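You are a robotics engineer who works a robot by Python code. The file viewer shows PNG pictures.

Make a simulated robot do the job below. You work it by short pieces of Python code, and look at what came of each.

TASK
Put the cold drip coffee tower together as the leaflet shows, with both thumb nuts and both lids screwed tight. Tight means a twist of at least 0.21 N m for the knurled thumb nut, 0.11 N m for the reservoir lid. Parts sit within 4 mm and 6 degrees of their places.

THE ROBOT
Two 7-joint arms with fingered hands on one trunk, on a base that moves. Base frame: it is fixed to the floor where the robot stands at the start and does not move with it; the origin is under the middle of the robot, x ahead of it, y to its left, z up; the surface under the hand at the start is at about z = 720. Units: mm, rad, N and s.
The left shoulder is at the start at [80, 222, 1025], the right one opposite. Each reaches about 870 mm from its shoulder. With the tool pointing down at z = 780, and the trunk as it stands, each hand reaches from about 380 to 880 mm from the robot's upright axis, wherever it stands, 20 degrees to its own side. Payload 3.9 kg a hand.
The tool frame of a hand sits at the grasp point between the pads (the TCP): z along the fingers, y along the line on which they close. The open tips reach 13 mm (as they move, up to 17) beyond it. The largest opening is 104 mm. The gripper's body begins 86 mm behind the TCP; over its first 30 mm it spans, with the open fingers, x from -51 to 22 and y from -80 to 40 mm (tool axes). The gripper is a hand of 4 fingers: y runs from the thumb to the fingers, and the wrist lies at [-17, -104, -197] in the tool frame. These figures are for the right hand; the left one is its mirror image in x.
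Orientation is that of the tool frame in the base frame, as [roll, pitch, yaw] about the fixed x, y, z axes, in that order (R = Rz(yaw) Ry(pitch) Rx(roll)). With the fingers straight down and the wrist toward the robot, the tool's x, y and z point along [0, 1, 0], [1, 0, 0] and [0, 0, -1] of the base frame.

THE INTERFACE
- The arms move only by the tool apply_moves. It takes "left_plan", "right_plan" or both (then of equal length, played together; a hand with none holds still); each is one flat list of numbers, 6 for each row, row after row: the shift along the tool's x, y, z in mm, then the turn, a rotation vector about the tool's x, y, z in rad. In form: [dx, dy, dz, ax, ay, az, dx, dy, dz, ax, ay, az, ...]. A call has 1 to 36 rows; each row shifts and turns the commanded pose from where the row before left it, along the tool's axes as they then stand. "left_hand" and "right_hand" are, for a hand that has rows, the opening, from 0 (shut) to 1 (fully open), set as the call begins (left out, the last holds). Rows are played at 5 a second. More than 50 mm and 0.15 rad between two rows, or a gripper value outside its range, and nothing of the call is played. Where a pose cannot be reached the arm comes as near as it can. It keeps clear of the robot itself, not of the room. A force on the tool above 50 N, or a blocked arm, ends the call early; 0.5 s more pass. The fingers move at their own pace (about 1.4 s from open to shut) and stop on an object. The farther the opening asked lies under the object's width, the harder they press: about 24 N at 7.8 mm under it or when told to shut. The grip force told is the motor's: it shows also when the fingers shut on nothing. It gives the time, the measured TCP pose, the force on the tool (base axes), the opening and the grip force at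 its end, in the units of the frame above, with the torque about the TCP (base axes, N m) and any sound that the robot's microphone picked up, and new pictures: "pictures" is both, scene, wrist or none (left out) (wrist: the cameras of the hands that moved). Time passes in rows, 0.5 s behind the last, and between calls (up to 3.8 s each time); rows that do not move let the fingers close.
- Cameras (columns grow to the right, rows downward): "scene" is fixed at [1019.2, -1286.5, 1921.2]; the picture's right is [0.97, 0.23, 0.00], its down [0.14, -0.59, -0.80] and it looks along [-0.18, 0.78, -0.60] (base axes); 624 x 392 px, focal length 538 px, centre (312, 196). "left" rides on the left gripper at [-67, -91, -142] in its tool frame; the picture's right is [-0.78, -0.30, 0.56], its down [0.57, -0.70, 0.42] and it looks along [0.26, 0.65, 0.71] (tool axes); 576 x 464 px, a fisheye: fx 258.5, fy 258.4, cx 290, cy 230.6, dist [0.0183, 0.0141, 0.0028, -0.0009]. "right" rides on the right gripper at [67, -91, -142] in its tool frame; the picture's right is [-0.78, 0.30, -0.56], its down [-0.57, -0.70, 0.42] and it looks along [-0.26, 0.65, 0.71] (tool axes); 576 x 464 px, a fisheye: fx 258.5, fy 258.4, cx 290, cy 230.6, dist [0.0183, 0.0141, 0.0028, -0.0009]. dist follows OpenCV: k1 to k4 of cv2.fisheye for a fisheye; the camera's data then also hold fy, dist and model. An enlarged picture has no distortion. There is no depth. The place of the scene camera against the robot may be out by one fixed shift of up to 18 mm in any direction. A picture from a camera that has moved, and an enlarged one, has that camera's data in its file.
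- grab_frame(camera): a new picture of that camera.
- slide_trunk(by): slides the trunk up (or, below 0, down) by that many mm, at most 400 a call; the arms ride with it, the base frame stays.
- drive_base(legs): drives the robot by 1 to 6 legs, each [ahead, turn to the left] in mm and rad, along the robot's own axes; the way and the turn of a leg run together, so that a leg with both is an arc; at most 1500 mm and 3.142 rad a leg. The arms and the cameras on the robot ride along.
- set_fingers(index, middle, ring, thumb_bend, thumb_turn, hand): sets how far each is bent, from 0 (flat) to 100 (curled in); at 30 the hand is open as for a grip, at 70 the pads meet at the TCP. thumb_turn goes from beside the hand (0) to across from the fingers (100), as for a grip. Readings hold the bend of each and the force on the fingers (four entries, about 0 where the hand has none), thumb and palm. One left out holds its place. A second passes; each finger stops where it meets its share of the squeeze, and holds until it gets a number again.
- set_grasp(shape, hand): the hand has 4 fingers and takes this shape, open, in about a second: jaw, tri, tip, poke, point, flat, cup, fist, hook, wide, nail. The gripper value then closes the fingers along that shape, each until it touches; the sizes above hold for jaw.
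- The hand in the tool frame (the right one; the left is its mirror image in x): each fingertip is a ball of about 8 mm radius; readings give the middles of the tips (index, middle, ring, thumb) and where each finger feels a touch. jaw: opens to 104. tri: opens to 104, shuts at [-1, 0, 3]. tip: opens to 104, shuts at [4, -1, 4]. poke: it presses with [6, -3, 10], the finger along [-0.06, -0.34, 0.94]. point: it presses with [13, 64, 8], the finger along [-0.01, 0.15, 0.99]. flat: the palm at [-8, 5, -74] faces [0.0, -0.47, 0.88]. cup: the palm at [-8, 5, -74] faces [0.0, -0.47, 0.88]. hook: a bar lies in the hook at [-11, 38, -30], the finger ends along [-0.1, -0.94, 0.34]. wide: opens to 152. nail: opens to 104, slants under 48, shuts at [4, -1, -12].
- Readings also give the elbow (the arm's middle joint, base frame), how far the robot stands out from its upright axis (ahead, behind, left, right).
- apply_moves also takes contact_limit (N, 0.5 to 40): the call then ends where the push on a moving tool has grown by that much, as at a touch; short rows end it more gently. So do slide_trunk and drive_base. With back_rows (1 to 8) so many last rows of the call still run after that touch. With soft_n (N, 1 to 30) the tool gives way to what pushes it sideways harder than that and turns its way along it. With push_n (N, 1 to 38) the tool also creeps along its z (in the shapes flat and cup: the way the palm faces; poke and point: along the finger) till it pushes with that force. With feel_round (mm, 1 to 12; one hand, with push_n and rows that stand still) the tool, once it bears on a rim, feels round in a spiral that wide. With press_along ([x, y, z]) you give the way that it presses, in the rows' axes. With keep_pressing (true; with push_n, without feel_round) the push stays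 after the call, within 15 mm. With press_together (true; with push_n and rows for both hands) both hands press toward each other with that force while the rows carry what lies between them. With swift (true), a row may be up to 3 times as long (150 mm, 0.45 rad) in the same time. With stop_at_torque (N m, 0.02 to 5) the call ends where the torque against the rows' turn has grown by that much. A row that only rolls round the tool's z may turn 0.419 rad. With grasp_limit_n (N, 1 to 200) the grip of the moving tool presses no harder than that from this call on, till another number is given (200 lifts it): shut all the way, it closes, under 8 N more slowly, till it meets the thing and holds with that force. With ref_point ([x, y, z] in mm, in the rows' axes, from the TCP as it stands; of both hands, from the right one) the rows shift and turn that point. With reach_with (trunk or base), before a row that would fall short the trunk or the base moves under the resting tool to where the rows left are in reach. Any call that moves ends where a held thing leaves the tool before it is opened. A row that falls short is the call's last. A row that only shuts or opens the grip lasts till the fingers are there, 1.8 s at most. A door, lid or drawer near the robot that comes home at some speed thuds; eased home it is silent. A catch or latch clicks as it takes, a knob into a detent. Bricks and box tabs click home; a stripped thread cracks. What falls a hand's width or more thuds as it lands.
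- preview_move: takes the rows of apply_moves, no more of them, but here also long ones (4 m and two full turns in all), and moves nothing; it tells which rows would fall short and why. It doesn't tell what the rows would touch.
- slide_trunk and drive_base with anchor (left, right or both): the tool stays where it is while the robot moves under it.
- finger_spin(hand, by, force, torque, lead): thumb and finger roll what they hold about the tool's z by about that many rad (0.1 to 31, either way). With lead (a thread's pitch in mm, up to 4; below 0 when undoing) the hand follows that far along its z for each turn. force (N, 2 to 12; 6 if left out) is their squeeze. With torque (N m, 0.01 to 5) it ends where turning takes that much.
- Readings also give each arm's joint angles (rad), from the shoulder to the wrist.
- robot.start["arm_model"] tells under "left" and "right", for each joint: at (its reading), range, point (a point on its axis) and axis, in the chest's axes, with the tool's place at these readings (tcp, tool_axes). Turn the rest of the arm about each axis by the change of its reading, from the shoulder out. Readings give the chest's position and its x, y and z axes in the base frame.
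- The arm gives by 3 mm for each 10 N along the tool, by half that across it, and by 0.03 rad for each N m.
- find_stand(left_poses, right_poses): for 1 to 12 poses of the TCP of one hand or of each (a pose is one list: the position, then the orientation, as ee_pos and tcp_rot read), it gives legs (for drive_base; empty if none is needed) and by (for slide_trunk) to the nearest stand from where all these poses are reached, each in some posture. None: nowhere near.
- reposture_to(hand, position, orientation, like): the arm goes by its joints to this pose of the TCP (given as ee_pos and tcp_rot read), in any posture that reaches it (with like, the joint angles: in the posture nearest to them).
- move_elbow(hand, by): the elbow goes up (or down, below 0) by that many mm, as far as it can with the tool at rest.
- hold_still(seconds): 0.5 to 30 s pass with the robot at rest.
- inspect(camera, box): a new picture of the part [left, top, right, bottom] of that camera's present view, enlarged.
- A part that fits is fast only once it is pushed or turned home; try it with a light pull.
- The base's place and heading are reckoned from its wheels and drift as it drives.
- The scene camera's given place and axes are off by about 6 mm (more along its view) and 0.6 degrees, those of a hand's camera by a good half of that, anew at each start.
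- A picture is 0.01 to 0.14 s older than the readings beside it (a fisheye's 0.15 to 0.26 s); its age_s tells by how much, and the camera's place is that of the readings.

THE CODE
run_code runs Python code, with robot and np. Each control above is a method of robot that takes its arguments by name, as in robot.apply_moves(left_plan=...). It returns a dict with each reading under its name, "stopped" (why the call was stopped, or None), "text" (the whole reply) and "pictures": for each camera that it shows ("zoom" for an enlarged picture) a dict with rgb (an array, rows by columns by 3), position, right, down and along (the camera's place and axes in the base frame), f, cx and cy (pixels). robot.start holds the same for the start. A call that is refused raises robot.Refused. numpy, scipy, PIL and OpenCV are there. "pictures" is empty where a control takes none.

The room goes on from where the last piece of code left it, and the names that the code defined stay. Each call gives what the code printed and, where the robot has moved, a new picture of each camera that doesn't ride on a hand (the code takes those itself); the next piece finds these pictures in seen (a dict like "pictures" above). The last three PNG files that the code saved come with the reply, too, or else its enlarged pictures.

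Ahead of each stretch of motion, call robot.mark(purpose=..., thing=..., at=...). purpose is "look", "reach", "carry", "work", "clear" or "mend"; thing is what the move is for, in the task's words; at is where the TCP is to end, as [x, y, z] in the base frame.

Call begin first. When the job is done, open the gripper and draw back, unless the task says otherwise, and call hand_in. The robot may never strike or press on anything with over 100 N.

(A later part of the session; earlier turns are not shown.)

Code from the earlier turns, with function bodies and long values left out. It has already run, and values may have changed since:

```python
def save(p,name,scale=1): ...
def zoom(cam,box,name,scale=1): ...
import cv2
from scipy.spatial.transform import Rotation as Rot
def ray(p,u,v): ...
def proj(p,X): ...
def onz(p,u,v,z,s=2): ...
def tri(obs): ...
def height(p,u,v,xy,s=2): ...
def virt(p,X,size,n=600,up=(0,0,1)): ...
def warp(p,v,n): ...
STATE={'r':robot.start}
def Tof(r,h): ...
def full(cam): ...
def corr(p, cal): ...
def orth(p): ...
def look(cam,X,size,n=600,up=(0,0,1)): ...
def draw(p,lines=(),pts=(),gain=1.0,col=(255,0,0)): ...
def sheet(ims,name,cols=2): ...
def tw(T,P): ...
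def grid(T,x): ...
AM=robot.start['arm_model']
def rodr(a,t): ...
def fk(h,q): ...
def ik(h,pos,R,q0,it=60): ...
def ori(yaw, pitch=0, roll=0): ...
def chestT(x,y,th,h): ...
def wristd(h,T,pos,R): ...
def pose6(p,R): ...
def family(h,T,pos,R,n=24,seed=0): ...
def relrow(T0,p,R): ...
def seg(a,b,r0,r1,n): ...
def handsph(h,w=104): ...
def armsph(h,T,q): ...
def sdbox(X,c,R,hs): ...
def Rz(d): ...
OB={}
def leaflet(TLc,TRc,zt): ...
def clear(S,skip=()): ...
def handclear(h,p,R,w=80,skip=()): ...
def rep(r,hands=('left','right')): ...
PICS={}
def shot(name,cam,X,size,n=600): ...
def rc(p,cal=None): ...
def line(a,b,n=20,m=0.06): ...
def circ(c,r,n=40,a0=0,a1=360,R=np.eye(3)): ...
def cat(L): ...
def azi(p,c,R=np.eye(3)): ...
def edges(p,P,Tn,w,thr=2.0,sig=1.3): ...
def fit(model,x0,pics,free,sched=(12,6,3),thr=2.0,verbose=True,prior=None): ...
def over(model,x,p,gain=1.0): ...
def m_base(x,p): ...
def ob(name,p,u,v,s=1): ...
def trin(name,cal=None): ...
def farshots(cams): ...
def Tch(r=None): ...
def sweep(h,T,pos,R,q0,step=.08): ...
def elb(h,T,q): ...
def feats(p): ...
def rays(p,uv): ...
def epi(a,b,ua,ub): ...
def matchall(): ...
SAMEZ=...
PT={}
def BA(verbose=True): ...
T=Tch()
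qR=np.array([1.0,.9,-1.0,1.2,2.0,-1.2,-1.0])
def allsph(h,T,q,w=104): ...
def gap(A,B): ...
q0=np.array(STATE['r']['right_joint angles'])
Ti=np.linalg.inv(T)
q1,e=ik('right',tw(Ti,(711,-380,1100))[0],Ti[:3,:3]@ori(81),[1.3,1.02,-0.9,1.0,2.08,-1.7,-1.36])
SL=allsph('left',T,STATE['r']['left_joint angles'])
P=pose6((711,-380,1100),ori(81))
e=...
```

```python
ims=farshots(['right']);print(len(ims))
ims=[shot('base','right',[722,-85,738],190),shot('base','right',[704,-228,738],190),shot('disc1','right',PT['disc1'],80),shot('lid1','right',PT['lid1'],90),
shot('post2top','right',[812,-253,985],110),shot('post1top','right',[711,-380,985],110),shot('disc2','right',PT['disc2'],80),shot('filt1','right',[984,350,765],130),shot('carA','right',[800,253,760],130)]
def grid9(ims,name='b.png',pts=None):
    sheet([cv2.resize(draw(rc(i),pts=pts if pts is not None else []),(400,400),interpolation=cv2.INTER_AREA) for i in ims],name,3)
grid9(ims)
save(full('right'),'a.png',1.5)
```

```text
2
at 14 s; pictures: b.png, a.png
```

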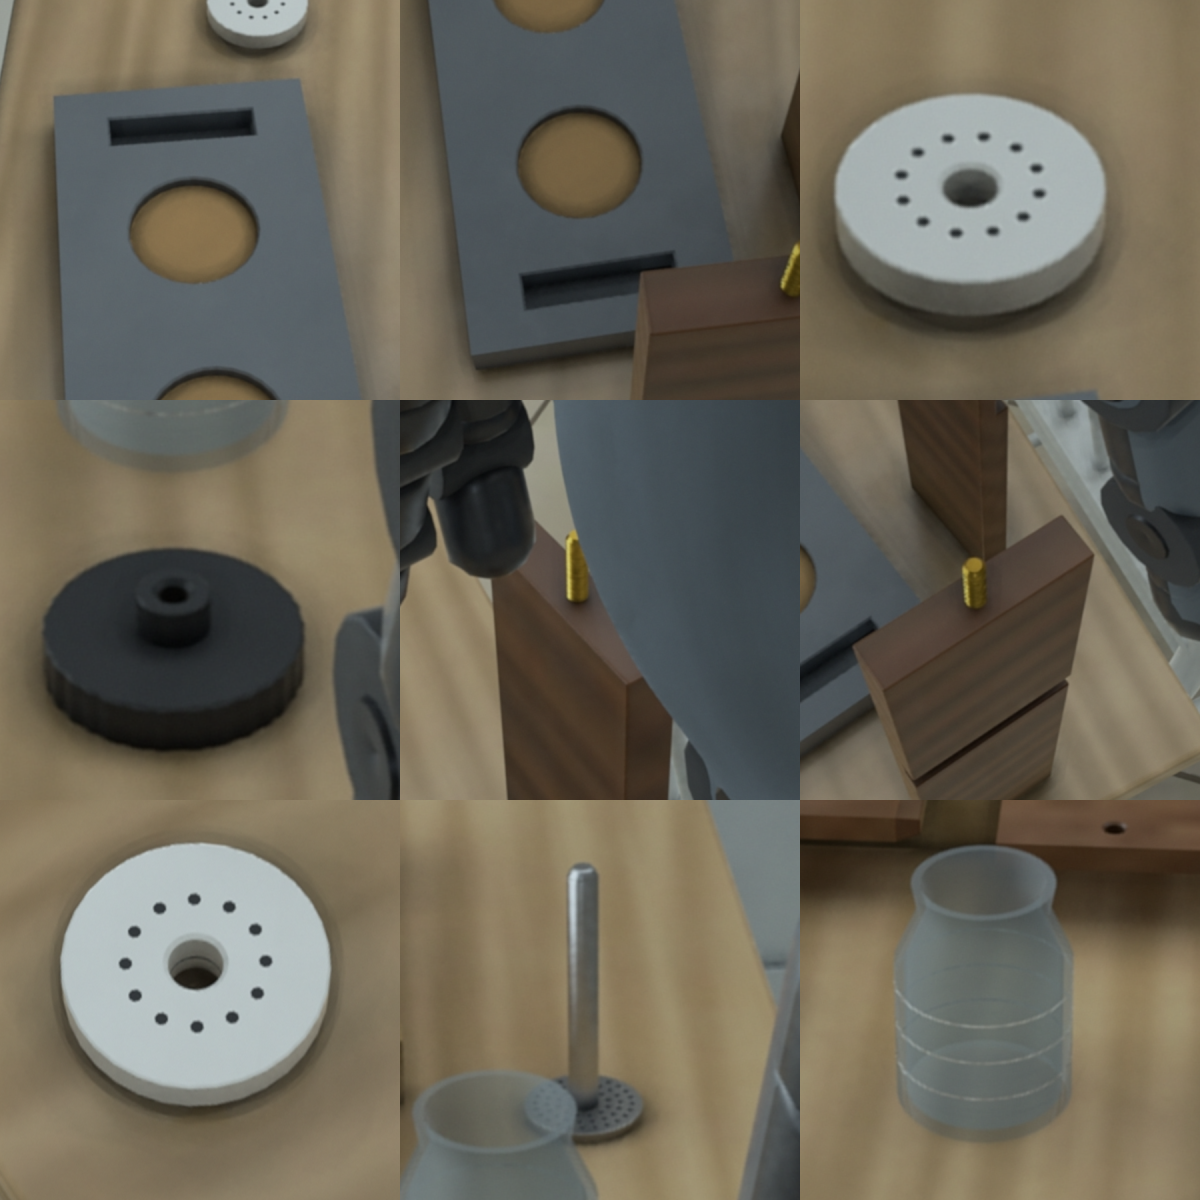

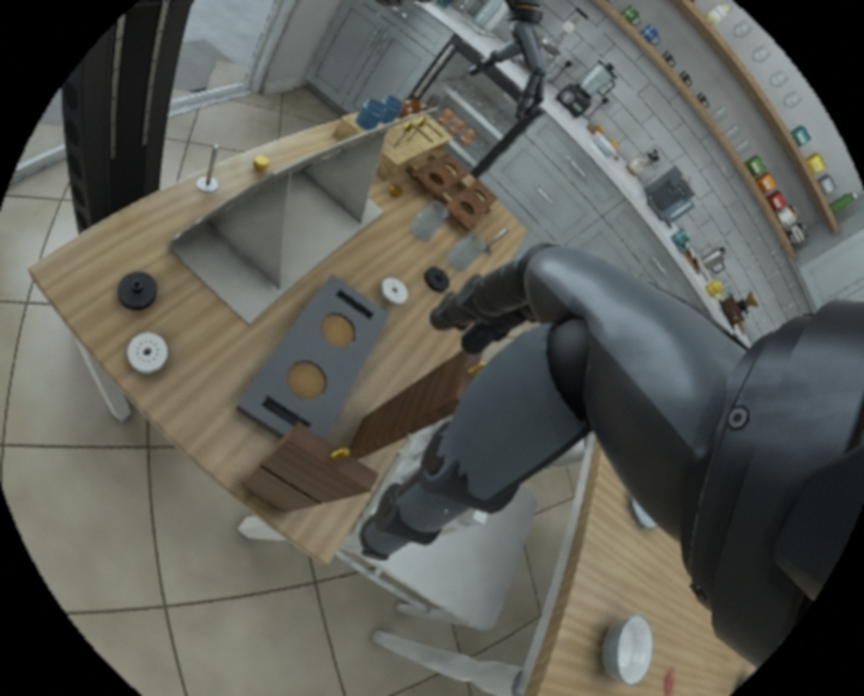

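```python
s=2/3
for p,d in zip(ims,[dict(bNL=(54,96),bFL=(300,79),bLNo=(108,119),bLFo=(254,108),bLNi=(110,146),bLFi=(257,135)),dict(bNR=(73,355),bRNi=(120,273),bRNo=(124,309),bRFi=(275,252)),
 dict(disc1=(170.5,184.5)),dict(lid1=(173,191)),dict(p2Rn=(226,283)),dict(p1Np=(54,248),p1Nm=(84,288),p1Fp=(262,116),p1Fm=(294,155)),dict(disc2=(195.5,163)),dict(filt1=(183,67)),dict(carA=(184,83))]):
    for k,q in d.items(): ob(k,p,*q,s)
BA()
from scipy.ndimage import gaussian_filter1d as gf
def cur(h): 
    T=Tof(STATE['r'],h);return T[:3,3].copy(),T[:3,:3].copy()
def path(start,wps,vmax=42,wmax=.125,acc=13,blend=45,vend=0):
    pts=[np.array(start[0],float)]+[np.array(w[0],float) for w in wps];Rs=[start[1]]
    for w in wps: Rs.append(Rs[-1] if len(w)<2 or w[1] is None else w[1])
    k=vmax/wmax;qs=[Rot.from_matrix(R).as_quat() for R in Rs]
    for i in range(1,len(qs)):
        if qs[i]@qs[i-1]<0: qs[i]=-qs[i]
    X=np.c_[np.array(pts),np.array(qs)*2*k]
    dense=[X[0]]
    ln=lambda a,b:max(np.linalg.norm(a[:3]-b[:3]),np.linalg.norm(a[3:]-b[3:]),1e-6)
    for i in range(1,len(X)):
        if i==len(X)-1: a=b=None;end=X[i]
        else:
            bl=wps[i-1][2] if len(wps[i-1])>2 else blend
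            a=X[i]+(X[i-1]-X[i])*min(.5,bl/ln(X[i],X[i-1]));b=X[i]+(X[i+1]-X[i])*min(.5,bl/ln(X[i],X[i+1]));end=a
        s0=dense[-1]
        for t in np.linspace(0,1,41)[1:]: dense.append(s0+(end-s0)*t)
        if a is not None:
            for t in np.linspace(0,1,21)[1:]: dense.append((1-t)**2*a+2*t*(1-t)*X[i]+t*t*b)
    D=np.array(dense);Q=D[:,3:]/np.linalg.norm(D[:,3:],axis=1)[:,None]
    ds=np.maximum(np.linalg.norm(np.diff(D[:,:3],axis=0),axis=1),np.linalg.norm(np.diff(Q,axis=0),axis=1)*2*k)+1e-9;S=np.r_[0,np.cumsum(ds)]
    ss=np.linspace(0,S[-1],400);v=np.minimum(vmax,np.minimum(np.sqrt(2*acc*(ss+.3)),np.sqrt(vend**2+2*acc*.7*(S[-1]-ss+.3))))
    tt=np.r_[0,np.cumsum(np.diff(ss)/(.5*(v[1:]+v[:-1])))];n=max(1,int(np.ceil(tt[-1])))
    sq=np.interp(np.linspace(0,tt[-1],n+1)[1:],tt,ss)
    return [(np.array([np.interp(x,S,D[:,j]) for j in range(3)]),Rot.from_quat([np.interp(x,S,Q[:,j]) for j in range(4)]).as_matrix()) for x in sq]
def torows(start,P):
    p,R=start;o=[]
    for pn,Rn in P:
        o+=list(R.T@(pn-p))+list(Rot.from_matrix(R.T@Rn).as_rotvec());p,R=pn,Rn
    return [float(x) for x in o]
HELD={'left':None,'right':None}   # spheres in tool frame
def check(plans,w=None,skip=(),show=True):
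    T=Tch();Ti=np.linalg.inv(T);r=STATE['r'];q={h:np.array(r[h+'_joint angles']) for h in('left','right')};n=max(len(P) for P in plans.values())
    best={};gm=1e9
    for i in range(n):
        S={}
        for h in q:
            p,R=plans[h][min(i,len(plans[h])-1)] if h in plans else cur(h)
            if h in plans: q[h],e=ik(h,tw(Ti,p)[0],Ti[:3,:3]@R,q[h],30)
            H=handsph(h,(w or {}).get(h,r[h+'_grip_width'])).copy();H[:,:3]=H[:,:3]@R.T+p;A=armsph(h,T,q[h]);S[h]=np.vstack([H,A])
            if h in plans:
                parts=[('hand',H),('arm',A)]
                if HELD[h] is not None: K=np.array(HELD[h],float);K[:,:3]=K[:,:3]@R.T+p;parts.append(('held',K))
                for nm,X in parts:
                    c=clear(X,skip)
                    if c[0]<best.get((h,nm),(1e9,))[0]: best[(h,nm)]=c+('row %d'%(i+1),)
                if e>3e-3: best[(h,'ik')]=(0,'row %d'%(i+1))
        gm=min(gm,gap(S['left'],S['right']))
    print('rows',n,best,'between arms',round(gm))
    for h in plans: print('  ',h,'end q',q[h],'elbow',elb(h,T,q[h]).round())
    if n<=36:
        kw={h+'_plan':torows(cur(h),P+[P[-1]]*(n-len(P))) for h,P in plans.items()}
        print('  ',robot.preview_move(**kw)['text'].split('\n')[0][:500])
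def run(plans,hold=0,**kw):
    n=max(len(P) for P in plans.values())+hold
    for h,P in plans.items(): kw[h+'_plan']=torows(cur(h),P+[P[-1]]*(n-len(P)))
    r=robot.apply_moves(**kw);rep(r,tuple(plans))
    ex={k:v for k,v in r.items() if k not in robot.start and k not in('text','pictures')}
    if ex: print('  ',ex)
    return r
def fing(h):
    r=STATE['r'];print(h,'tips',r[h+'_fingertips'],'ff',r[h+'_finger forces'],'bend',r[h+'_bend'],r[h+'_shape'])
for k in('carA','carB'): OB[k]=(np.r_[PT[k][:2],759],np.eye(3),(27,27,43))
OB['post1']=((711,-380,860),Rz(-9.7),(35,8,145));OB['post2']=((812,-253,860),Rz(-6.5),(8,35,145))
PL=path(cur('left'),[((PT['carA'][0],PT['carA'][1],930),ori(-70)),((PT['carA'][0],PT['carA'][1],860),)])
check({'left':PL},w={'left':80})
```

```text
scene [-11.51   2.68   5.43] [1.71 1.99 9.08] sd [3.49 2.34 3.55] [0.99 2.62 2.1 ]
left [-0.78  2.92 -1.27] [-0.2  -0.63  4.15] sd [1.85 1.66 1.96] [2.17 1.69 2.44]
right [ 0.92  3.08 -0.91] [ 1.99  2.48 -1.24] sd [1.4  1.26 1.68] [1.92 1.59 2.34]
rms 0.4150101398930234 far pairs 6 epi med 0.39166458208794547 worst [('bLNo', 'left', 5.0, np.float64(1.3)), ('bRNi', 'right', 5.0, np.float64(1.3)), ('bNL', 'left', 5.0, np.float64(1.2)), ('bNL', 'right', 5.0, np.float64(1.0))] extra []
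{'bFL': [788.8, -29.7, 741.4], 'bFR': [750.5, -307.0, 742.3], 'bLFi': [758.5, -60.5, 741.9], 'bLFo': [761.4, -43.0, 741.4], 'bLNi': [687.7, -50.5, 741.3], 'bLNo': [689.3, -33.1, 741.3], 'bNL': [666.0, -13.3, 741.9], 'bNR': [628.2, -290.3, 741.6], 'bRFi': [729.3, -269.1, 741.9], 'bRFo': [728.0, -286.2, 742.0], 'bRNi': [657.6, -259.3, 742.8], 'bRNo': [655.7, -276.2, 741.6], 'carA': [796.6, 251.8, 801.9], 'carB': [903.8, 232.4, 802.0], 'disc1': [784.6, 36.2, 735.9], 'disc2': [485.3, -282.6, 735.3], 'filt1': [980.4, 348.2, 811.6], 'lid1': [866.6, 136.6, 742.5], 'nh1': [643.3, 422.3, 778.2], 'nh2': [664.1, 489.7, 778.0], 'nt1': [643.7, 423.8, 855.5], 'p1Fm': [739.7, -392.7, 985.2], 'p1Fp': [742.0, -377.7, 984.9], 'p1Nm': [671.2, -380.6, 985.4], 'p1Np': [673.8, -365.8, 984.7], 'p2Lf': [819.6, -218.7, 985.2], 'p2Ln': [804.5, -217.1, 985.5], 'p2Rf': [811.6, -287.6, 985.7], 'p2Rn': [796.4, -286.0, 985.6], 'screw': [660.7, 361.1, 778.5]}
rows 13 {('left', 'hand'): (48, 'carA', 34, 'row 13'), ('left', 'arm'): (106, 'sheet', 13, 'row 13')} between arms 326
   left end q [ 0.15  0.91 -0.14  1.77  1.33 -1.2  -0.69] elbow [ 445.  476. 1048.]
   every row is in reach
at 14 s; pictures: scene
```

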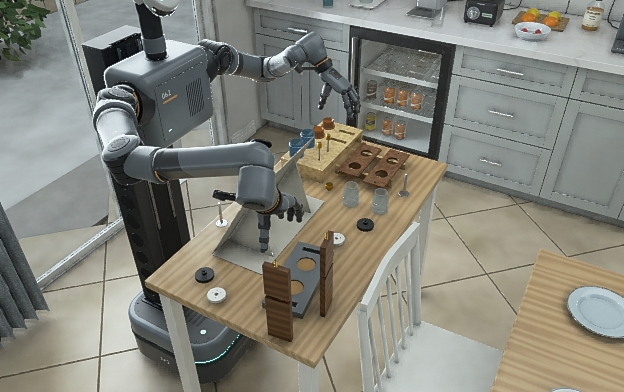

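```python
cA=PT['carA']
robot.mark(purpose='reach',thing='carafe',at=[float(cA[0]),float(cA[1]),795])
r=robot.set_grasp(shape='tri',hand='left');STATE['r']=r;fing('left')
PL=path(cur('left'),[((cA[0],cA[1],930),ori(-70)),((cA[0],cA[1],850),)])
r=run({'left':PL},left_hand=0.68);fing('left')
save(full('left'),'a.png',1.5)
ims=farshots(['left']);print(len(ims))
ims=[shot('base','left',[718,-85,742],190),shot('base','left',[700,-228,742],190),shot('disc1','left',PT['disc1'],80),shot('lid1','left',PT['lid1'],90),
shot('post2top','left',[808,-253,985],110),shot('carA','left',cA,90),shot('hand','right',[796,252,860],200),shot('hand','scene',[796,252,860],200),shot('hand','left',[796,252,850],130)]
grid9(ims,pts=tw(Tof(r,'left'),r['left_fingertips']).tolist())
```

```text
left tips [[-11.3, 58.8, 2.6], [10.8, 59.6, 4.3], [29.7, -6.7, -50.7], [-0.6, -60.2, 1.1]] ff [0.0, 0.0, 0.0, 0.0, 0.1, 0.0] bend [30.0, 30.0, 93.0, 30.0, 98.0] tri
t 18.0 stopped None
  left [796.7, 252.4, 851.1] yaw/pitch/roll -70.1 -0.0 0.3 F [0.4, 0.4, -0.3] M [-0.01, 0.0, 0.0] w 69.6 gf 0.0 
    q [0.138, 0.897, -0.147, 1.759, 1.316, -1.19, -0.702] elbow [443.5, 474.8, 1046.0]
   {"left joints allow a turn about the tool's z of": [2.618, -4.363]}
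left tips [[-11.3, 42.9, 3.9], [10.7, 43.5, 4.2], [29.6, -6.8, -53.8], [1.1, -44.1, 3.4]] ff [0.0, 0.0, 0.0, 0.0, 0.0, 0.1] bend [43.0, 43.0, 95.0, 44.0, 99.0] tri
3
at 18 s; pictures: scene, a.png, b.png
```

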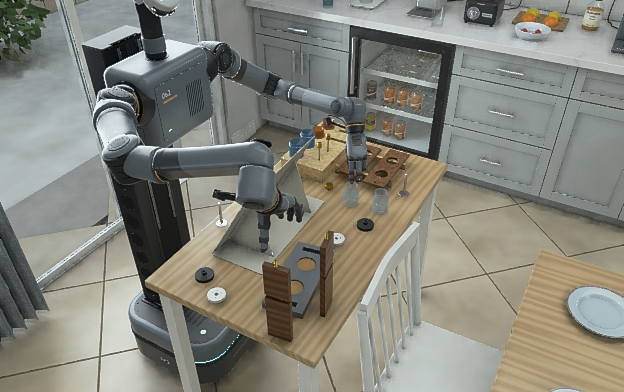

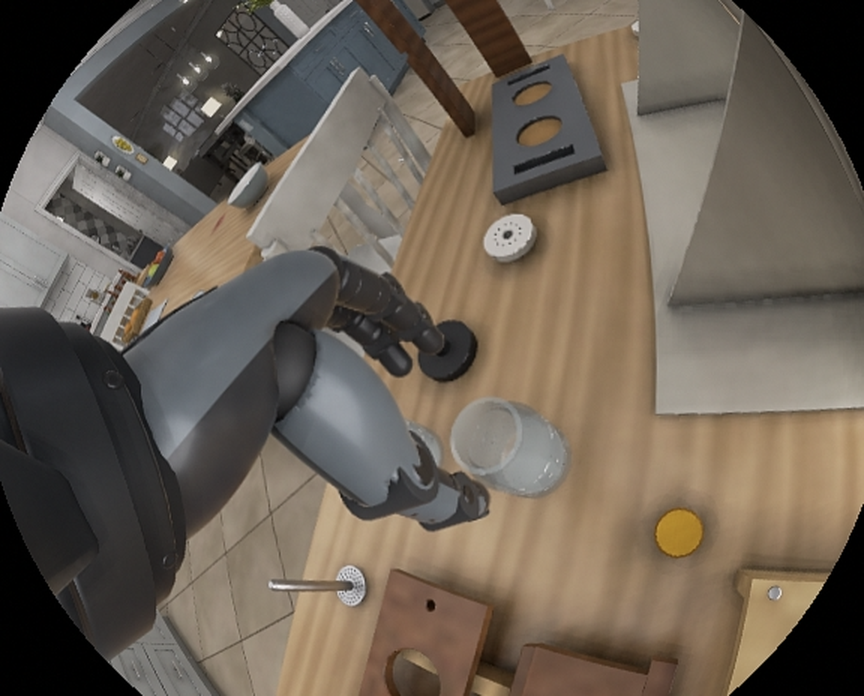

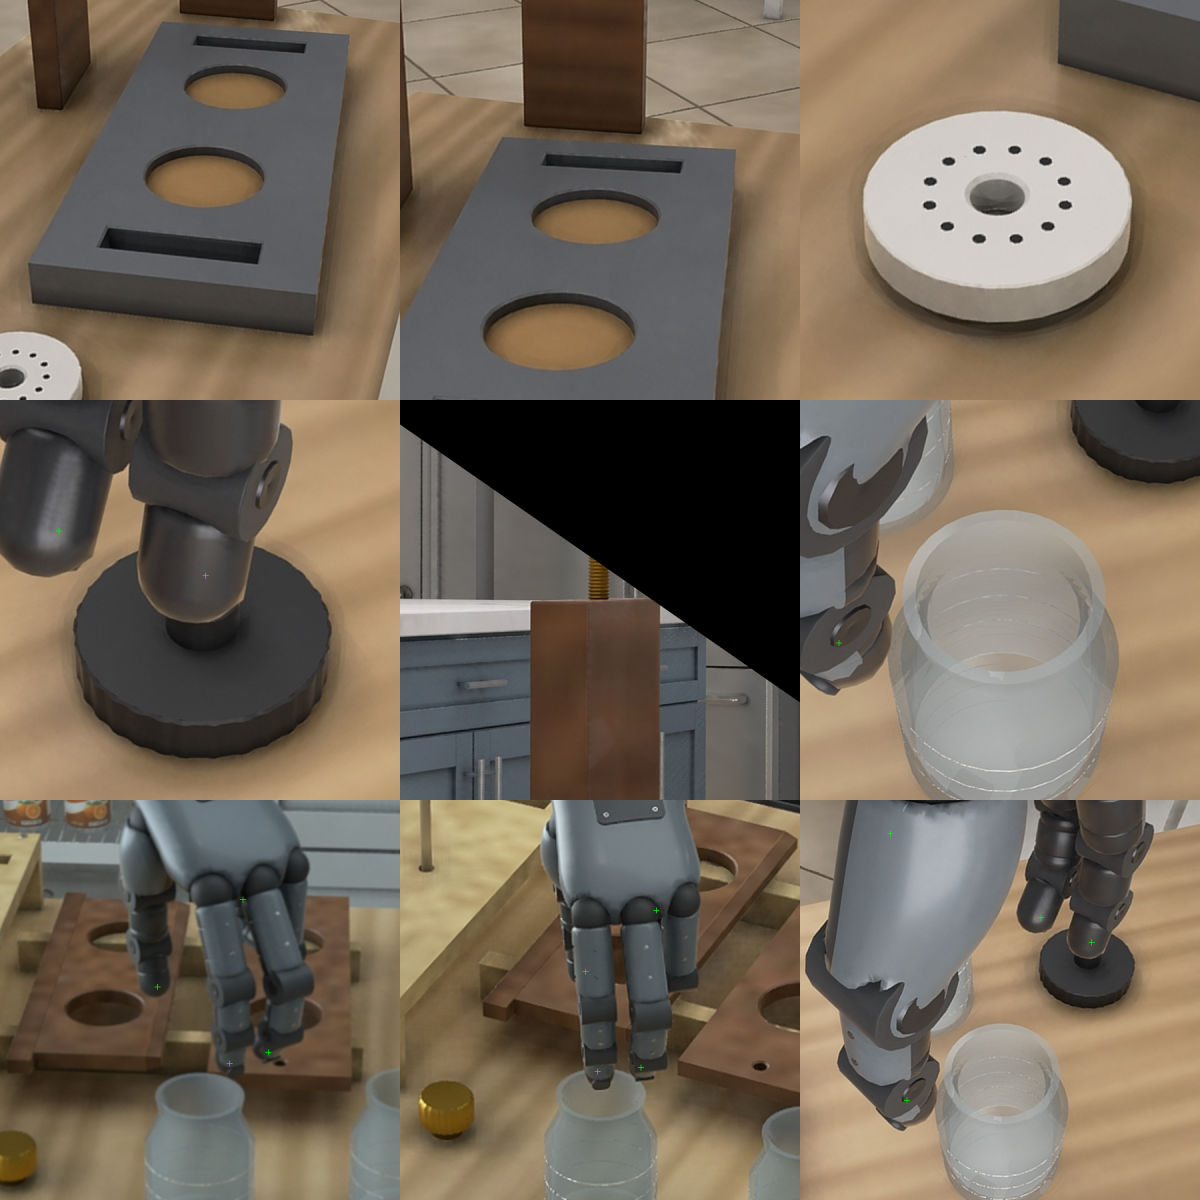

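```python
s=2/3
for p,d in zip(ims,[dict(bFL=(29,264),bNL=(317,293),bLFo=(98,249),bLFi=(107,226),bLNi=(263,243),bLNo=(261,266)),dict(bFR=(99,138),bNR=(336,150),bRFo=(145,154),bRFi=(141,167),bRNo=(283,161),bRNi=(281,174)),
 dict(disc1=(197.5,193)),{},{},dict(carA=(203.5,196))]):
    for k,q in d.items(): ob(k,p,*q,s)
ims=[shot('screw','left',PT['screw'],60),shot('tb','left',[868,358,753],110),shot('nut1','left',[704,320,743],60),shot('filt1','left',[980,348,765],130),shot('tb','scene',[868,358,753],110),shot('nut1','scene',[704,320,743],60),
shot('tb','right',[868,358,753],110),shot('nut1','right',[704,320,743],60),shot('screw','scene',PT['screw'],60)]
grid9(ims)
```

```text
at 18 s; pictures: b.png
```

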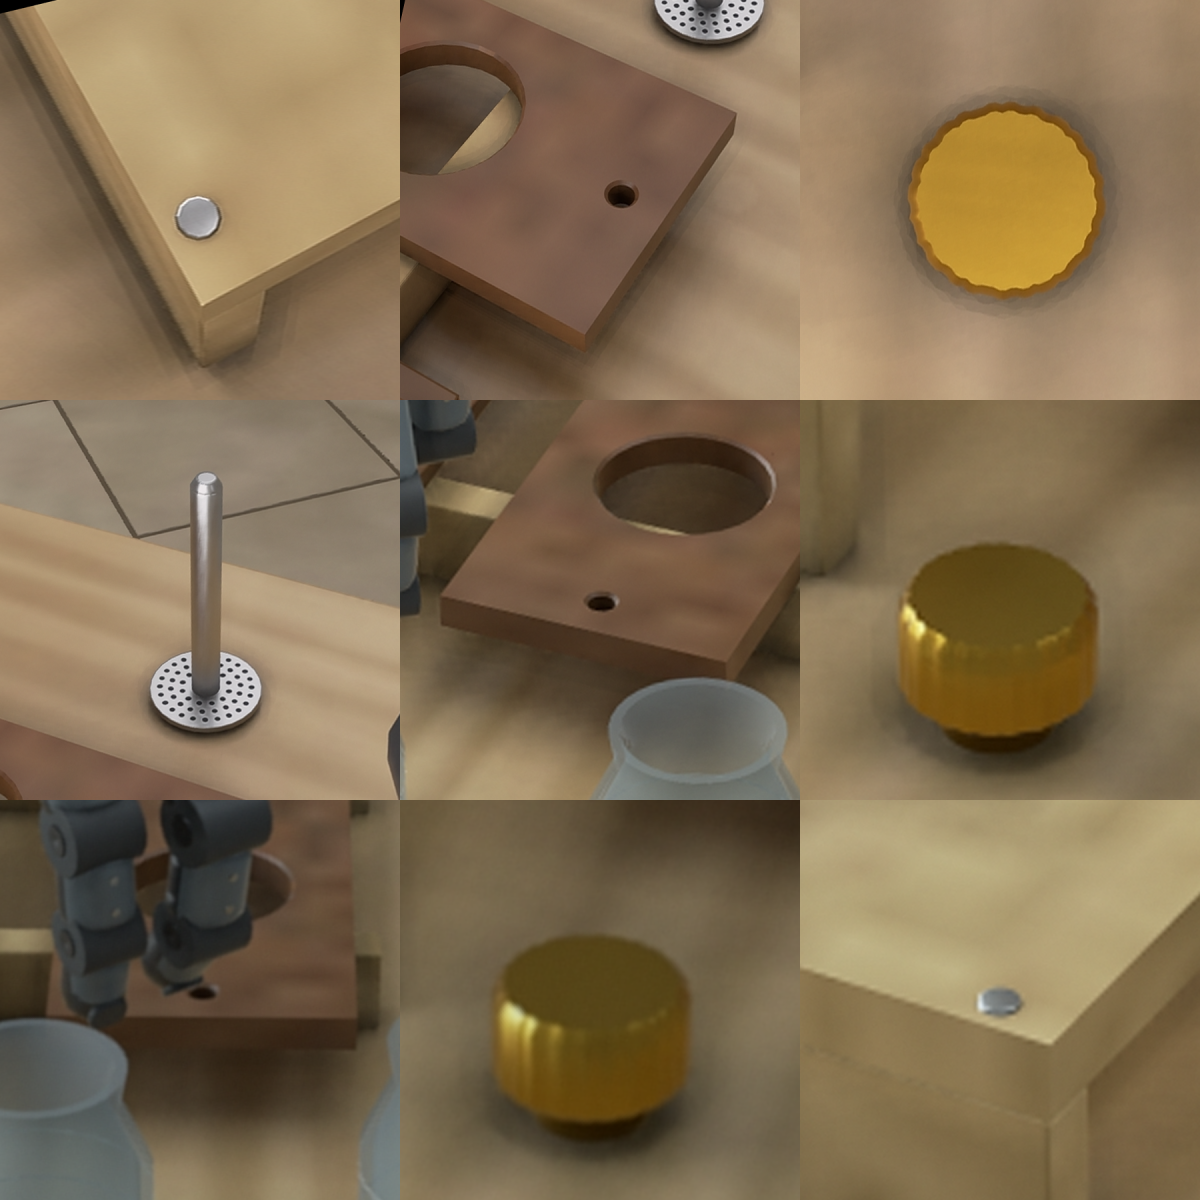

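```python
s=2/3
for p,d in zip(ims,[dict(screw=(198,218),rackc=(202,306)),dict(tbh=(221,194.5),tbF=(337,114),tbN=(185,335)),dict(nut1=(206.5,200.5)),dict(filt1=(206,79)),dict(tbh=(202,202),tbN=(40,197),tbF=(327,263)),dict(nut1=(199,194)),
 dict(tbh=(203,191.5),tbF=(357,219),tbN=(47,214)),dict(nut1=(191,181)),dict(screw=(199,200),rackc=(253,245))]):
    for k,q in d.items(): ob(k,p,*q,s)
SAMEZ.append(['tbh','tbF','tbN'])
BA()
XB=dict(x=708.4,y=-160,z=741.7,yaw=-7.8,W=124,L=280,su=114,sw=17.5,sl=72,hu=52,hr=30)
XB=fit(m_base,XB,PICS['base'],list(XB),sched=(10,5,3))
sheet([over(m_base,XB,PICS['base'][i]) for i in(0,7,8,10)],'a.png')
```

```text
scene [-8.5   3.05  7.57] [ 1.87 -0.4   7.3 ] sd [1.91 2.32 2.38] [0.89 1.27 1.22]
left [ 0.98  2.09 -2.99] [-2.07 -2.27  1.8 ] sd [1.4  1.13 1.72] [1.22 1.1  1.28]
right [ 1.43  3.9  -0.56] [ 3.19  1.01 -3.52] sd [1.34 1.04 1.68] [1.02 0.93 1.18]
rms 0.4311323341454124 far pairs 7 epi med 0.39662599124432385 worst [('bFR', 'left', 18.0, np.float64(1.5)), ('bRNi', 'right', 5.0, np.float64(1.5)), ('bLNo', 'left', 5.0, np.float64(1.3)), ('bNL', 'left', 5.0, np.float64(1.2))] extra []
{'bFL': [788.0, -30.3, 742.3], 'bFR': [751.0, -307.2, 743.0], 'bLFi': [757.8, -61.1, 742.6], 'bLFo': [760.5, -43.7, 742.0], 'bLNi': [687.1, -51.4, 742.0], 'bLNo': [688.5, -34.0, 742.0], 'bNL': [665.3, -14.3, 742.7], 'bNR': [628.4, -290.9, 742.4], 'bRFi': [729.2, -269.4, 742.5], 'bRFo': [727.9, -286.5, 742.5], 'bRNi': [657.9, -259.9, 743.0], 'bRNo': [656.0, -276.8, 742.3], 'carA': [794.8, 250.9, 802.4], 'carB': [902.0, 231.7, 802.6], 'disc1': [783.6, 35.4, 737.0], 'disc2': [485.8, -283.7, 736.0], 'filt1': [978.1, 347.6, 812.2], 'lid1': [865.2, 136.0, 743.2], 'nh1': [641.3, 420.6, 778.8], 'nh2': [661.8, 488.2, 778.5], 'nt1': [641.7, 422.2, 856.0], 'nut1': [702.0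, 319.8, 743.8], 'p1Fm': [740.0, -392.8, 985.5], 'p1Fp': [742.3, -377.9, 985.2], 'p1Nm': [671.6, -381.0, 985.6], 'p1Np': [674.2, -366.2, 984.9], 'p2Lf': [819.3, -218.9, 985.5], 'p2Ln': [804.3, -217.3, 985.8], 'p2Rf': [811.5, -287.7, 986.0], 'p2Rn': [796.4, -286.1, 985.8], 'rackc': [669.2, 349.9, 778.7], 'screw': [659.1, 359.3, 779.2], 'tbF': [903.0, 327.4, 755.8], 'tbN': [822.6, 351.9, 755.9], 'tbh': [866.9, 353.2, 755.7]}
{'x': 708.18, 'y': -160.36, 'z': 742.57, 'yaw': -7.74, 'W': 124.24, 'L': 280.55, 'su': 114.03, 'sw': 17.01, 'sl': 70.58, 'hu': 52.04, 'hr': 30.38} n [139, 95, 123, 77, 89, 86, 123, 111, 118, 124, 216, 150] med 0.79
at 18 s; pictures: a.png
```

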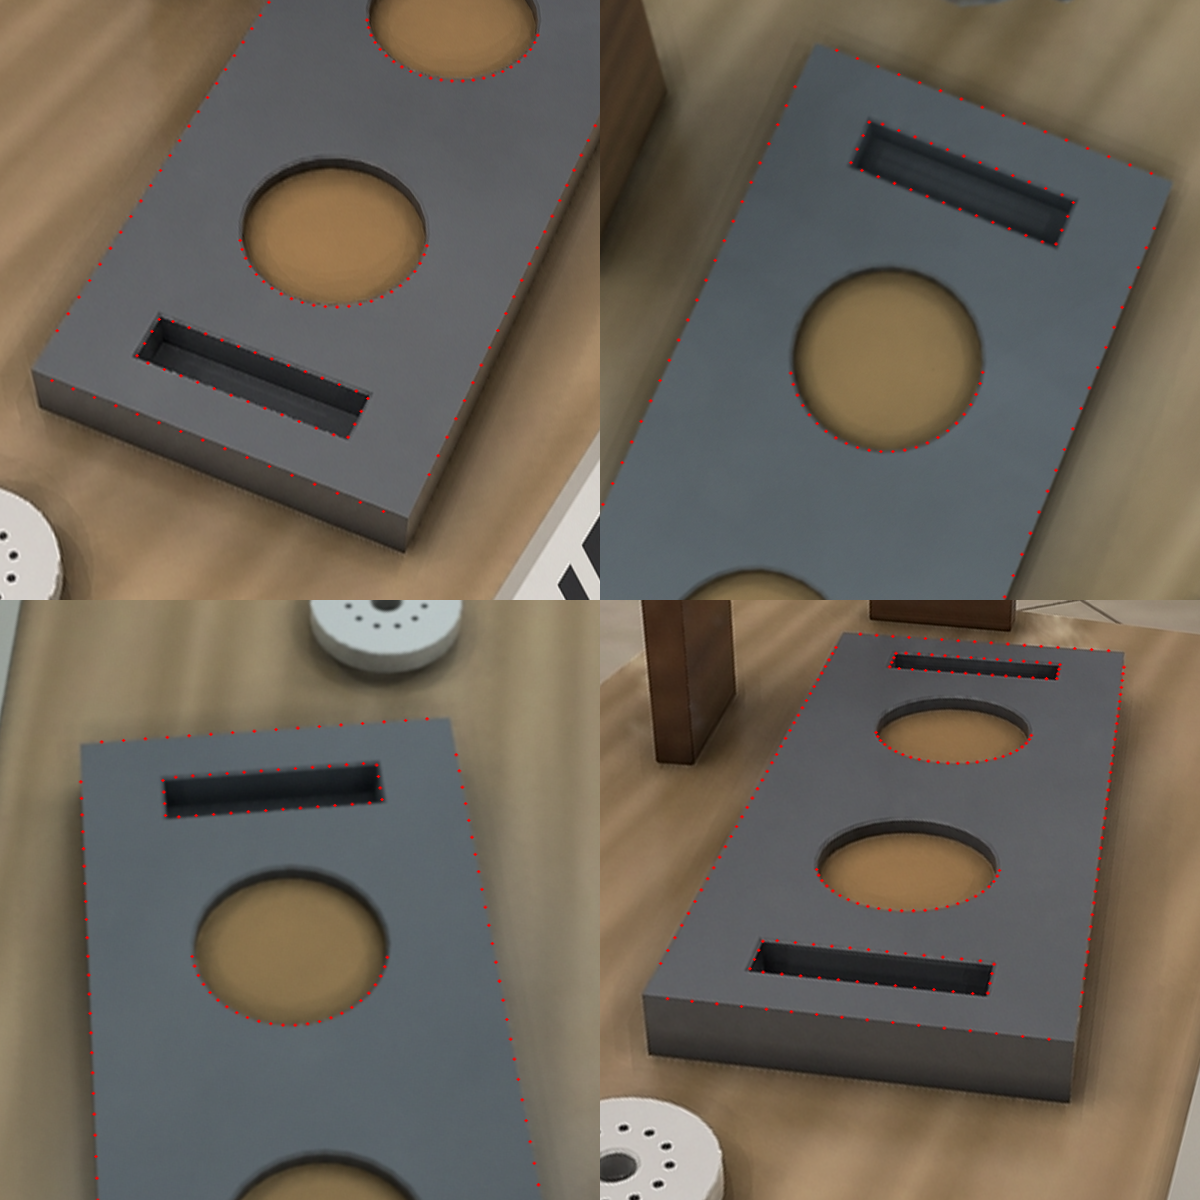

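```python
p=rc(PICS['base'][10]);print('base bottom',height(p,649,454-600+600,PT['bFL'],1) if 0 else height(p,49,454,PT['bFL'],1),height(p,471,502,PT['bNL'],1))
def tow(v,u,z): return np.r_[np.array([XB['x'],XB['y']])+(Rz(XB['yaw'])@np.array([v,u,0.]))[:2],z]
OB['base']=(tow(0,0,732.5),Rz(XB['yaw']),(62,140,10))
OB['disc1']=(np.r_[PT['disc1'][:2],729],np.eye(3),(25,25,8));OB['lid1']=(np.r_[PT['lid1'][:2],732],np.eye(3),(28,28,11))
leaflet((659,250,985),(548,-152,985),721)
for k in('carA','carB'): OB[k]=(np.r_[PT[k][:2],762],np.eye(3),(27,27,40))
cA=PT['carA']
PL=path(cur('left'),[((cA[0],cA[1],767),)])
PL2=path(PL[-1],[((cA[0],cA[1],830),),(tow(15,100,830),ori(-90)),(tow(0,-52,830),),(tow(0,-52,785),)])
check({'left':PL+PL2},w={'left':60},skip=('carA',))
```

```text
base bottom [788.65 -30.17 721.09] [665.37 -14.35 720.08]
Traceback (most recent call last):
  File "code33", line 6, in <module>
    leaflet((659,250,985),(548,-152,985),721)
    ~~~~~~~^^^^^^^^^^^^^^^^^^^^^^^^^^^^^^^^^^
  File "code16", line 22, in leaflet
    e=np.array(TLc)-np.array(TRc);W=np.linalg.norm(e);e/=W;n=np.array([e[1],-e[0],0]);mid=(np.array(TLc)+TRc)/2
                                                      ^^^^
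numpy._core._exceptions._UFuncOutputCastingError: Cannot cast ufunc 'divide' output from dtype('float64') to dtype('int64') with casting rule 'same_kind'
at 18 s; pictures: none, as the robot has not moved
```

```python
leaflet((659.,250,985),(548.,-152,985),721)
for k in('carA','carB'): OB[k]=(np.r_[PT[k][:2],762],np.eye(3),(27,27,40))
cA=PT['carA']
PL=path(cur('left'),[((cA[0],cA[1],767),)])
PL2=path(PL[-1],[((cA[0],cA[1],830),),(tow(15,100,830),ori(-90)),(tow(0,-52,830),),(tow(0,-52,785),)])
check({'left':PL+PL2},w={'left':60},skip=('carA',))
T=Tch()
for nm,p,R in [('here',*cur('left')),('putR',tow(0,-52,785),ori(-90)),('putL',tow(0,52,785),ori(-90))]:
    f=sweep('left',T,p,R,STATE['r']['left_joint angles'])
    print(nm,handclear('left',p,R,70,skip=('carA',)),[(int(elb('left',T,q)[2]),clear(armsph('left',T,q))[0],round(float(q[4]),1),round(float(q[6]),1)) for q in f[::6]])
```

```text
rows 23 {('left', 'hand'): (4, 'sheet', 51, 'row 11'), ('left', 'arm'): (-26, 'sheet', 10, 'row 23')} between arms 172
   left end q [ 0.79  0.05 -0.84  1.08  0.91 -0.96 -0.47] elbow [ 521.  180. 1029.]
   every row is in reach
here (47, 'carB', 26) [(1306, 125, 2.8, -1.3), (1286, 125, 2.5, -1.1), (1263, 125, 2.3, -0.9), (1238, 125, 2.1, -0.8), (1208, 125, 1.9, -0.7), (1168, 123, 1.7, -0.7), (1115, 119, 1.6, -0.7), (1053, 108, 1.4, -0.7), (1000, 91, 1.1, -0.8), (966, 66, 0.9, -0.9), (957, 37, 0.6, -1.1), (970, 12, 0.4, -1.3), (998, 1, 0.1, -1.5), (1035, 9, -0.1, -1.6), (1078, 28, -0.4, -1.8), (1126, 50, -0.6, -2.0), (1177, 72, -0.8, -2.1), (1229, 91, -1.1, -2.2)]
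putR (31, 'base', 26) [(1216, 67, 2.8, -0.9), (1207, 66, 2.4, -0.6), (1190, 63, 2.1, -0.4), (1158, 52, 1.7, -0.2), (1112, 30, 1.4, -0.2), (1067, 1, 1.2, -0.3), (1031, -24, 0.9, -0.5), (1014, -33, 0.7, -0.6), (1014, -31, 0.4, -0.8)]
putL (31, 'base', 26) [(1249, 68, 2.8, -1.0), (1241, 68, 2.5, -0.7), (1228, 66, 2.1, -0.4), (1199, 58, 1.7, -0.2), (1149, 41, 1.5, -0.2), (1094, 12, 1.3, -0.3), (1042, -20, 1.1, -0.4), (999, -37, 0.9, -0.5), (975, -49, 0.7, -0.7), (972, -44, 0.5, -0.9)]
at 18 s; pictures: scene
```

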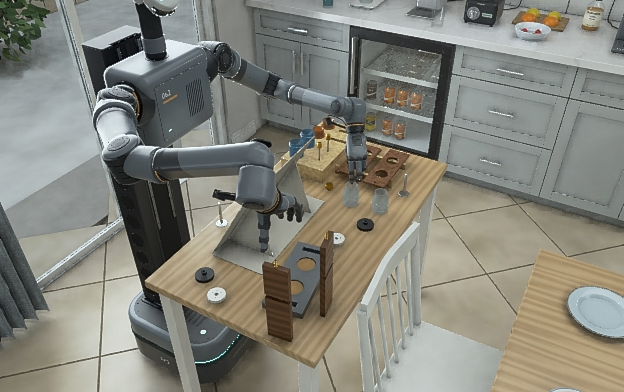

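```python
def check(plans,w=None,skip=(),q0=None,pv=True):
    T=Tch();Ti=np.linalg.inv(T);r=STATE['r'];q={h:np.array(r[h+'_joint angles']) for h in('left','right')};n=max(len(P) for P in plans.values())
    if q0: q.update(q0)
    best={};gm=1e9;lim={h:9 for h in plans}
    for i in range(n):
        S={}
        for h in q:
            p,R=plans[h][min(i,len(plans[h])-1)] if h in plans else cur(h)
            if h in plans:
                q[h],e=ik(h,tw(Ti,p)[0],Ti[:3,:3]@R,q[h],30);rg=np.array(AM[h]['range']);lim[h]=min(lim[h],np.min(np.minimum(q[h]-rg[:,0],rg[:,1]-q[h])))
            H=handsph(h,(w or {}).get(h,r[h+'_grip_width'])).copy();H[:,:3]=H[:,:3]@R.T+p;A=armsph(h,T,q[h]);S[h]=np.vstack([H,A])
            if h in plans:
                parts=[('hand',H),('arm',A)]
                if HELD[h] is not None: K=np.array(HELD[h],float);K[:,:3]=K[:,:3]@R.T+p;parts.append(('held',K))
                for nm,X in parts:
                    c=clear(X,skip)
                    if c[0]<best.get((h,nm),(1e9,))[0]: best[(h,nm)]=c+('row %d'%(i+1),)
                if e>3e-3: best[(h,'ik')]=(0,'row %d'%(i+1))
        gm=min(gm,gap(S['left'],S['right']))
    print('rows',n,best,'between arms',round(gm))
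    for h in plans: print('  ',h,'end q',q[h],'elbow',elb(h,T,q[h]).round(),'limit margin %.2f'%lim[h])
    if n<=36 and pv and not q0:
        kw={h+'_plan':torows(cur(h),P+[P[-1]]*(n-len(P))) for h,P in plans.items()}
        print('  ',robot.preview_move(**kw)['text'].split('\n')[0][:500])
    return q
f=sweep('left',T,*cur('left'),STATE['r']['left_joint angles'])
PL2=path(PL[-1],[((cA[0]+5,cA[1],820),ori(-92)),(tow(25,120,820),ori(-92)),(tow(0,-52,820),),(tow(0,-52,785),)])
for ze in(1170,1210,1250):
    q=min(f[:50],key=lambda q:abs(elb('left',T,q)[2]-ze));print(ze,q);check({'left':PL+PL2},w={'left':60},skip=('carA',),q0={'left':q})
```

```text
1170 [ 0.43  1.37 -0.74  1.78  1.75 -0.75 -0.68]
rows 24 {('left', 'hand'): (21, 'carB', 22, 'row 5'), ('left', 'arm'): (5, 'sheet', 10, 'row 24')} between arms 172
   left end q [ 0.99  0.2  -1.18  1.1   1.23 -0.78 -0.38] elbow [ 563.  193. 1072.] limit margin 0.60
1210 [ 0.69  1.47 -1.07  1.78  1.91 -0.62 -0.74]
rows 24 {('left', 'hand'): (21, 'carB', 22, 'row 5'), ('left', 'arm'): (23, 'sheet', 10, 'row 24')} between arms 172
   left end q [ 1.1   0.25 -1.36  1.12  1.39 -0.66 -0.33] elbow [ 579.  192. 1099.] limit margin 0.65
1250 [ 1.1   1.5  -1.57  1.77  2.15 -0.49 -0.87]
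rows 24 {('left', 'hand'): (21, 'carB', 22, 'row 5'), ('left', 'arm'): (52, 'sheet', 11, 'row 24')} between arms 172
   left end q [ 1.33  0.26 -1.7   1.12  1.75 -0.45 -0.33] elbow [ 595.  172. 1155.] limit margin 0.58
at 18 s; pictures: none, as the robot has not moved
```

```python
r=rep(robot.move_elbow(hand='left',by=210),('left',))
PL=path(cur('left'),[((cA[0],cA[1],767),ori(-70))],vmax=25)
r=run({'left':PL},left_hand=0.8)
if not r['stopped']:
    r=run({'left':[cur('left')]},left_hand=0.0,grasp_limit_n=14);fing('left');print(r['text'][-600:])
ims=[look('left',[cA[0],cA[1],770],130),look('right',[cA[0],cA[1],770],130),look('scene',[cA[0],cA[1],770],130)]
grid9(ims,pts=tw(Tof(r,'left'),r['left_fingertips']).tolist())
```

```text
t 20.4 stopped None
  left [796.2, 252.1, 850.7] yaw/pitch/roll -69.9 0.0 0.3 F [-0.7, -0.1, -1.1] M [-0.04, 0.0, -0.01] w 69.6 gf 0.1 
    q [1.107, 1.499, -1.571, 1.772, 2.149, -0.489, -0.862] elbow [520.8, 490.4, 1251.7]
t 21.8 stopped None
  left [794.4, 251.1, 767.6] yaw/pitch/roll -69.9 -0.1 -0.3 F [1.0, 0.4, -0.3] M [0.01, -0.01, -0.01] w 82.0 gf 0.1 
    q [0.955, 1.323, -1.536, 1.58, 2.21, -0.429, -1.012] elbow [543.7, 472.7, 1202.6]
   {"left joints allow a turn about the tool's z of": [2.618, -0.175]}
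t 23.5 stopped None
  left [794.3, 251.0, 767.5] yaw/pitch/roll -69.9 -0.1 -0.3 F [-0.3, -0.7, -0.3] M [0.03, -0.02, 0.01] w 51.3 gf 14.2 
    q [0.955, 1.323, -1.536, 1.58, 2.21, -0.431, -1.012] elbow [543.7, 472.7, 1202.6]
   {'left_mean force': [0.25, 0.12, 0.12], 'left_touch': [[-9.8, 28.4, 3.9], [8.6, 26.6, 4.0], None, [0.5, -28.0, 2.7]], 'right_mean force': [0.05, -0.09, -0.06], "left joints allow a turn about the tool's z of": [2.618, -0.175]}
left tips [[-10.2, 34.0, 4.6], [11.3, 33.7, 4.3], [29.8, -7.0, -54.7], [0.3, -34.2, 3.2]] ff [2.5, 3.0, 0.0, 0.0, 5.8, 0.0] bend [50.0, 51.0, 96.0, 50.0, 100.0] tri
 30.0, 30.0, 30.0, 98.0]
right_finger forces: [0.0, 0.0, 0.0, 0.1, 0.0, 0.1]
right_fingertips: [[12.0, 58.9, 2.9], [-11.3, 59.3, 3.6], [-35.8, 60.1, 0.0], [-0.2, -59.7, 0.8]]
right_joint angles: [1.342, 1.031, -0.927, 0.993, 2.103, -1.716, -1.353]
right_elbow: [377.6, -384.7, 1254.0]
left joints allow a turn about the tool's z of: [2.618, -0.175]
trunk travel left (down, up): [-675.0, 265.0]
robot x, y, heading: [184.1, 86.0, -0.289]
stands out: [715.0, 235.0, 542.0, 465.0]
chest position: [185.7, 87.1, 1219.3]
chest axes: [[0.9578, -0.2874, -0.0002], [0.2874, 0.9578, 0.0], [0.0002, 0.0, 1.0]]
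at 24 s; pictures: scene, b.png
```

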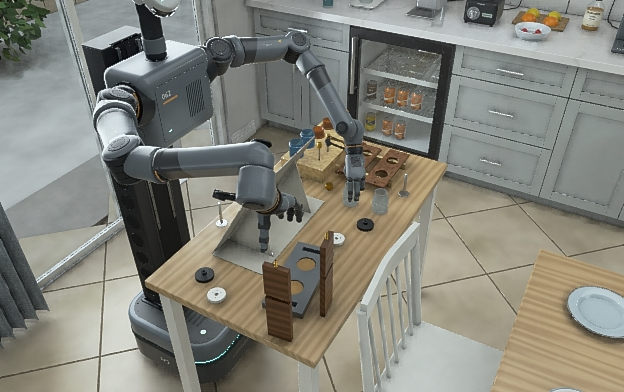

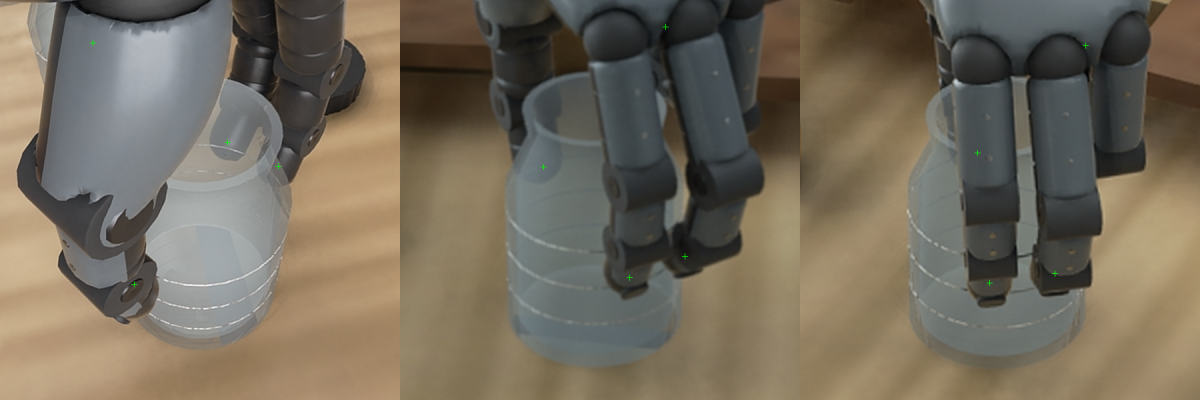

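```python
def tipc(h,idx=(0,1,3)):
    P=np.array(STATE['r'][h+'_fingertips'])[list(idx)];A=2*(P[1:,:2]-P[0,:2]);b=(P[1:,:2]**2).sum(1)-(P[0,:2]**2).sum();c=np.linalg.solve(A,b);return np.r_[c,P[:,2].mean()],np.linalg.norm(P[0,:2]-c)
c,rr=tipc('left');print(c,rr)
R=ori(-92);off=R@np.r_[c[:2],0]
HELD['left']=[[0,0,z,29] for z in(-10,17)]
tg=tow(0,-52,797)-off
robot.mark(purpose='carry',thing='carafe',at=[float(tg[0]),float(tg[1]),784])
PL=path(cur('left'),[((cA[0],cA[1],795),None,15),((cA[0]+3,cA[1]-30,825),ori(-88)),(tow(25,120,825),R),(np.r_[tg[:2],825],None,25),(tg,)])
check({'left':PL},skip=('carA',))
```

```text
[0.09 0.68 4.03] 34.8761564373923
rows 18 {('left', 'hand'): (23, 'carB', 22, 'row 1'), ('left', 'arm'): (62, 'sheet', 11, 'row 18'), ('left', 'held'): (8, 'base', 1, 'row 18')} between arms 170
   left end q [ 1.37  0.29 -1.72  1.17  1.76 -0.44 -0.29] elbow [ 601.  176. 1166.] limit margin 0.62
   every row is in reach
at 24 s; pictures: scene
```

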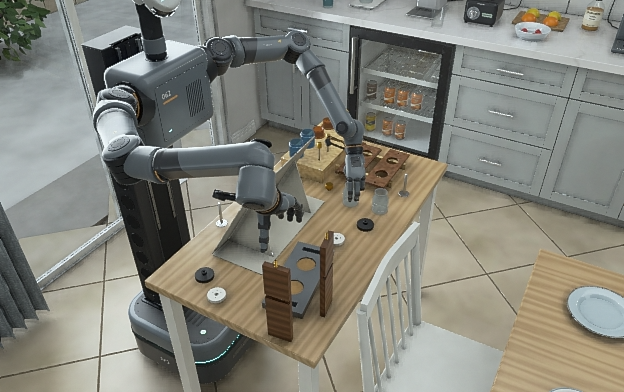

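```python
r=run({'left':PL});fing('left')
X=tow(0,-52,770)
ims=[shot('put1',cam,X,150) for cam in('left','right','scene')]
def m_car(x,p):
    R=Rot.from_rotvec([x['rx']/100,x['ry']/100,0]).as_matrix();c=np.array([x['x'],x['y'],x['z']]);a=azi(p,c,R)
    L=[circ(c+R@[0,0,x['H']],x['rl'],40,R=R),circ(c,x['rb'],24,a-70,a+70,R=R)]
    D=np.linalg.norm((R.T@(p['position']-c))[:2]);al=np.degrees(np.arccos(x['r']/D))
    for s in(-1,1):
        d=np.array([np.cos(np.radians(a+s*al)),np.sin(np.radians(a+s*al)),0])*x['r'];L.append(line(c+R@(d+[0,0,6]),c+R@(d+[0,0,48]),14))
    return cat(L)
p0,R0_=cur('left');cc=p0+R0_@np.r_[c[:2],0]
XC=dict(x=cc[0],y=cc[1],z=cc[2]-46,rx=0,ry=0,H=81,rl=23.3,r=29,rb=28.5)
def both(*ms): return lambda x,p:cat([m(xx if xx else x,p) for m,xx in ms])
sheet([over(both((m_car,None),(m_base,XB)),XC,p) for p in ims]+[cv2.resize(full('left')['rgb'],(600,600))],'a.png')
```

```text
t 27.6 stopped None
  left [701.4, -212.4, 796.2] yaw/pitch/roll -92.1 0.1 0.2 F [0.1, 0.7, 0.2] M [0.01, 0.03, -0.01] w 49.3 gf 14.0 
    q [1.367, 0.284, -1.723, 1.171, 1.74, -0.442, -0.281] elbow [600.4, 173.9, 1164.9]
   {'left_touch': [[-9.0, 28.9, 4.1], [9.2, 28.8, 3.5], None, [-1.0, -26.9, 2.5]], "left joints allow a turn about the tool's z of": [0.524, 0.0]}
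left tips [[-10.2, 34.0, 4.6], [11.3, 32.1, 3.8], [30.3, -4.3, -64.8], [-0.5, -32.8, 2.9]] ff [6.9, 6.5, 0.0, 0.0, 13.3, 0.0] bend [50.0, 51.0, 100.0, 52.0, 100.0] tri
at 28 s; pictures: scene, a.png
```

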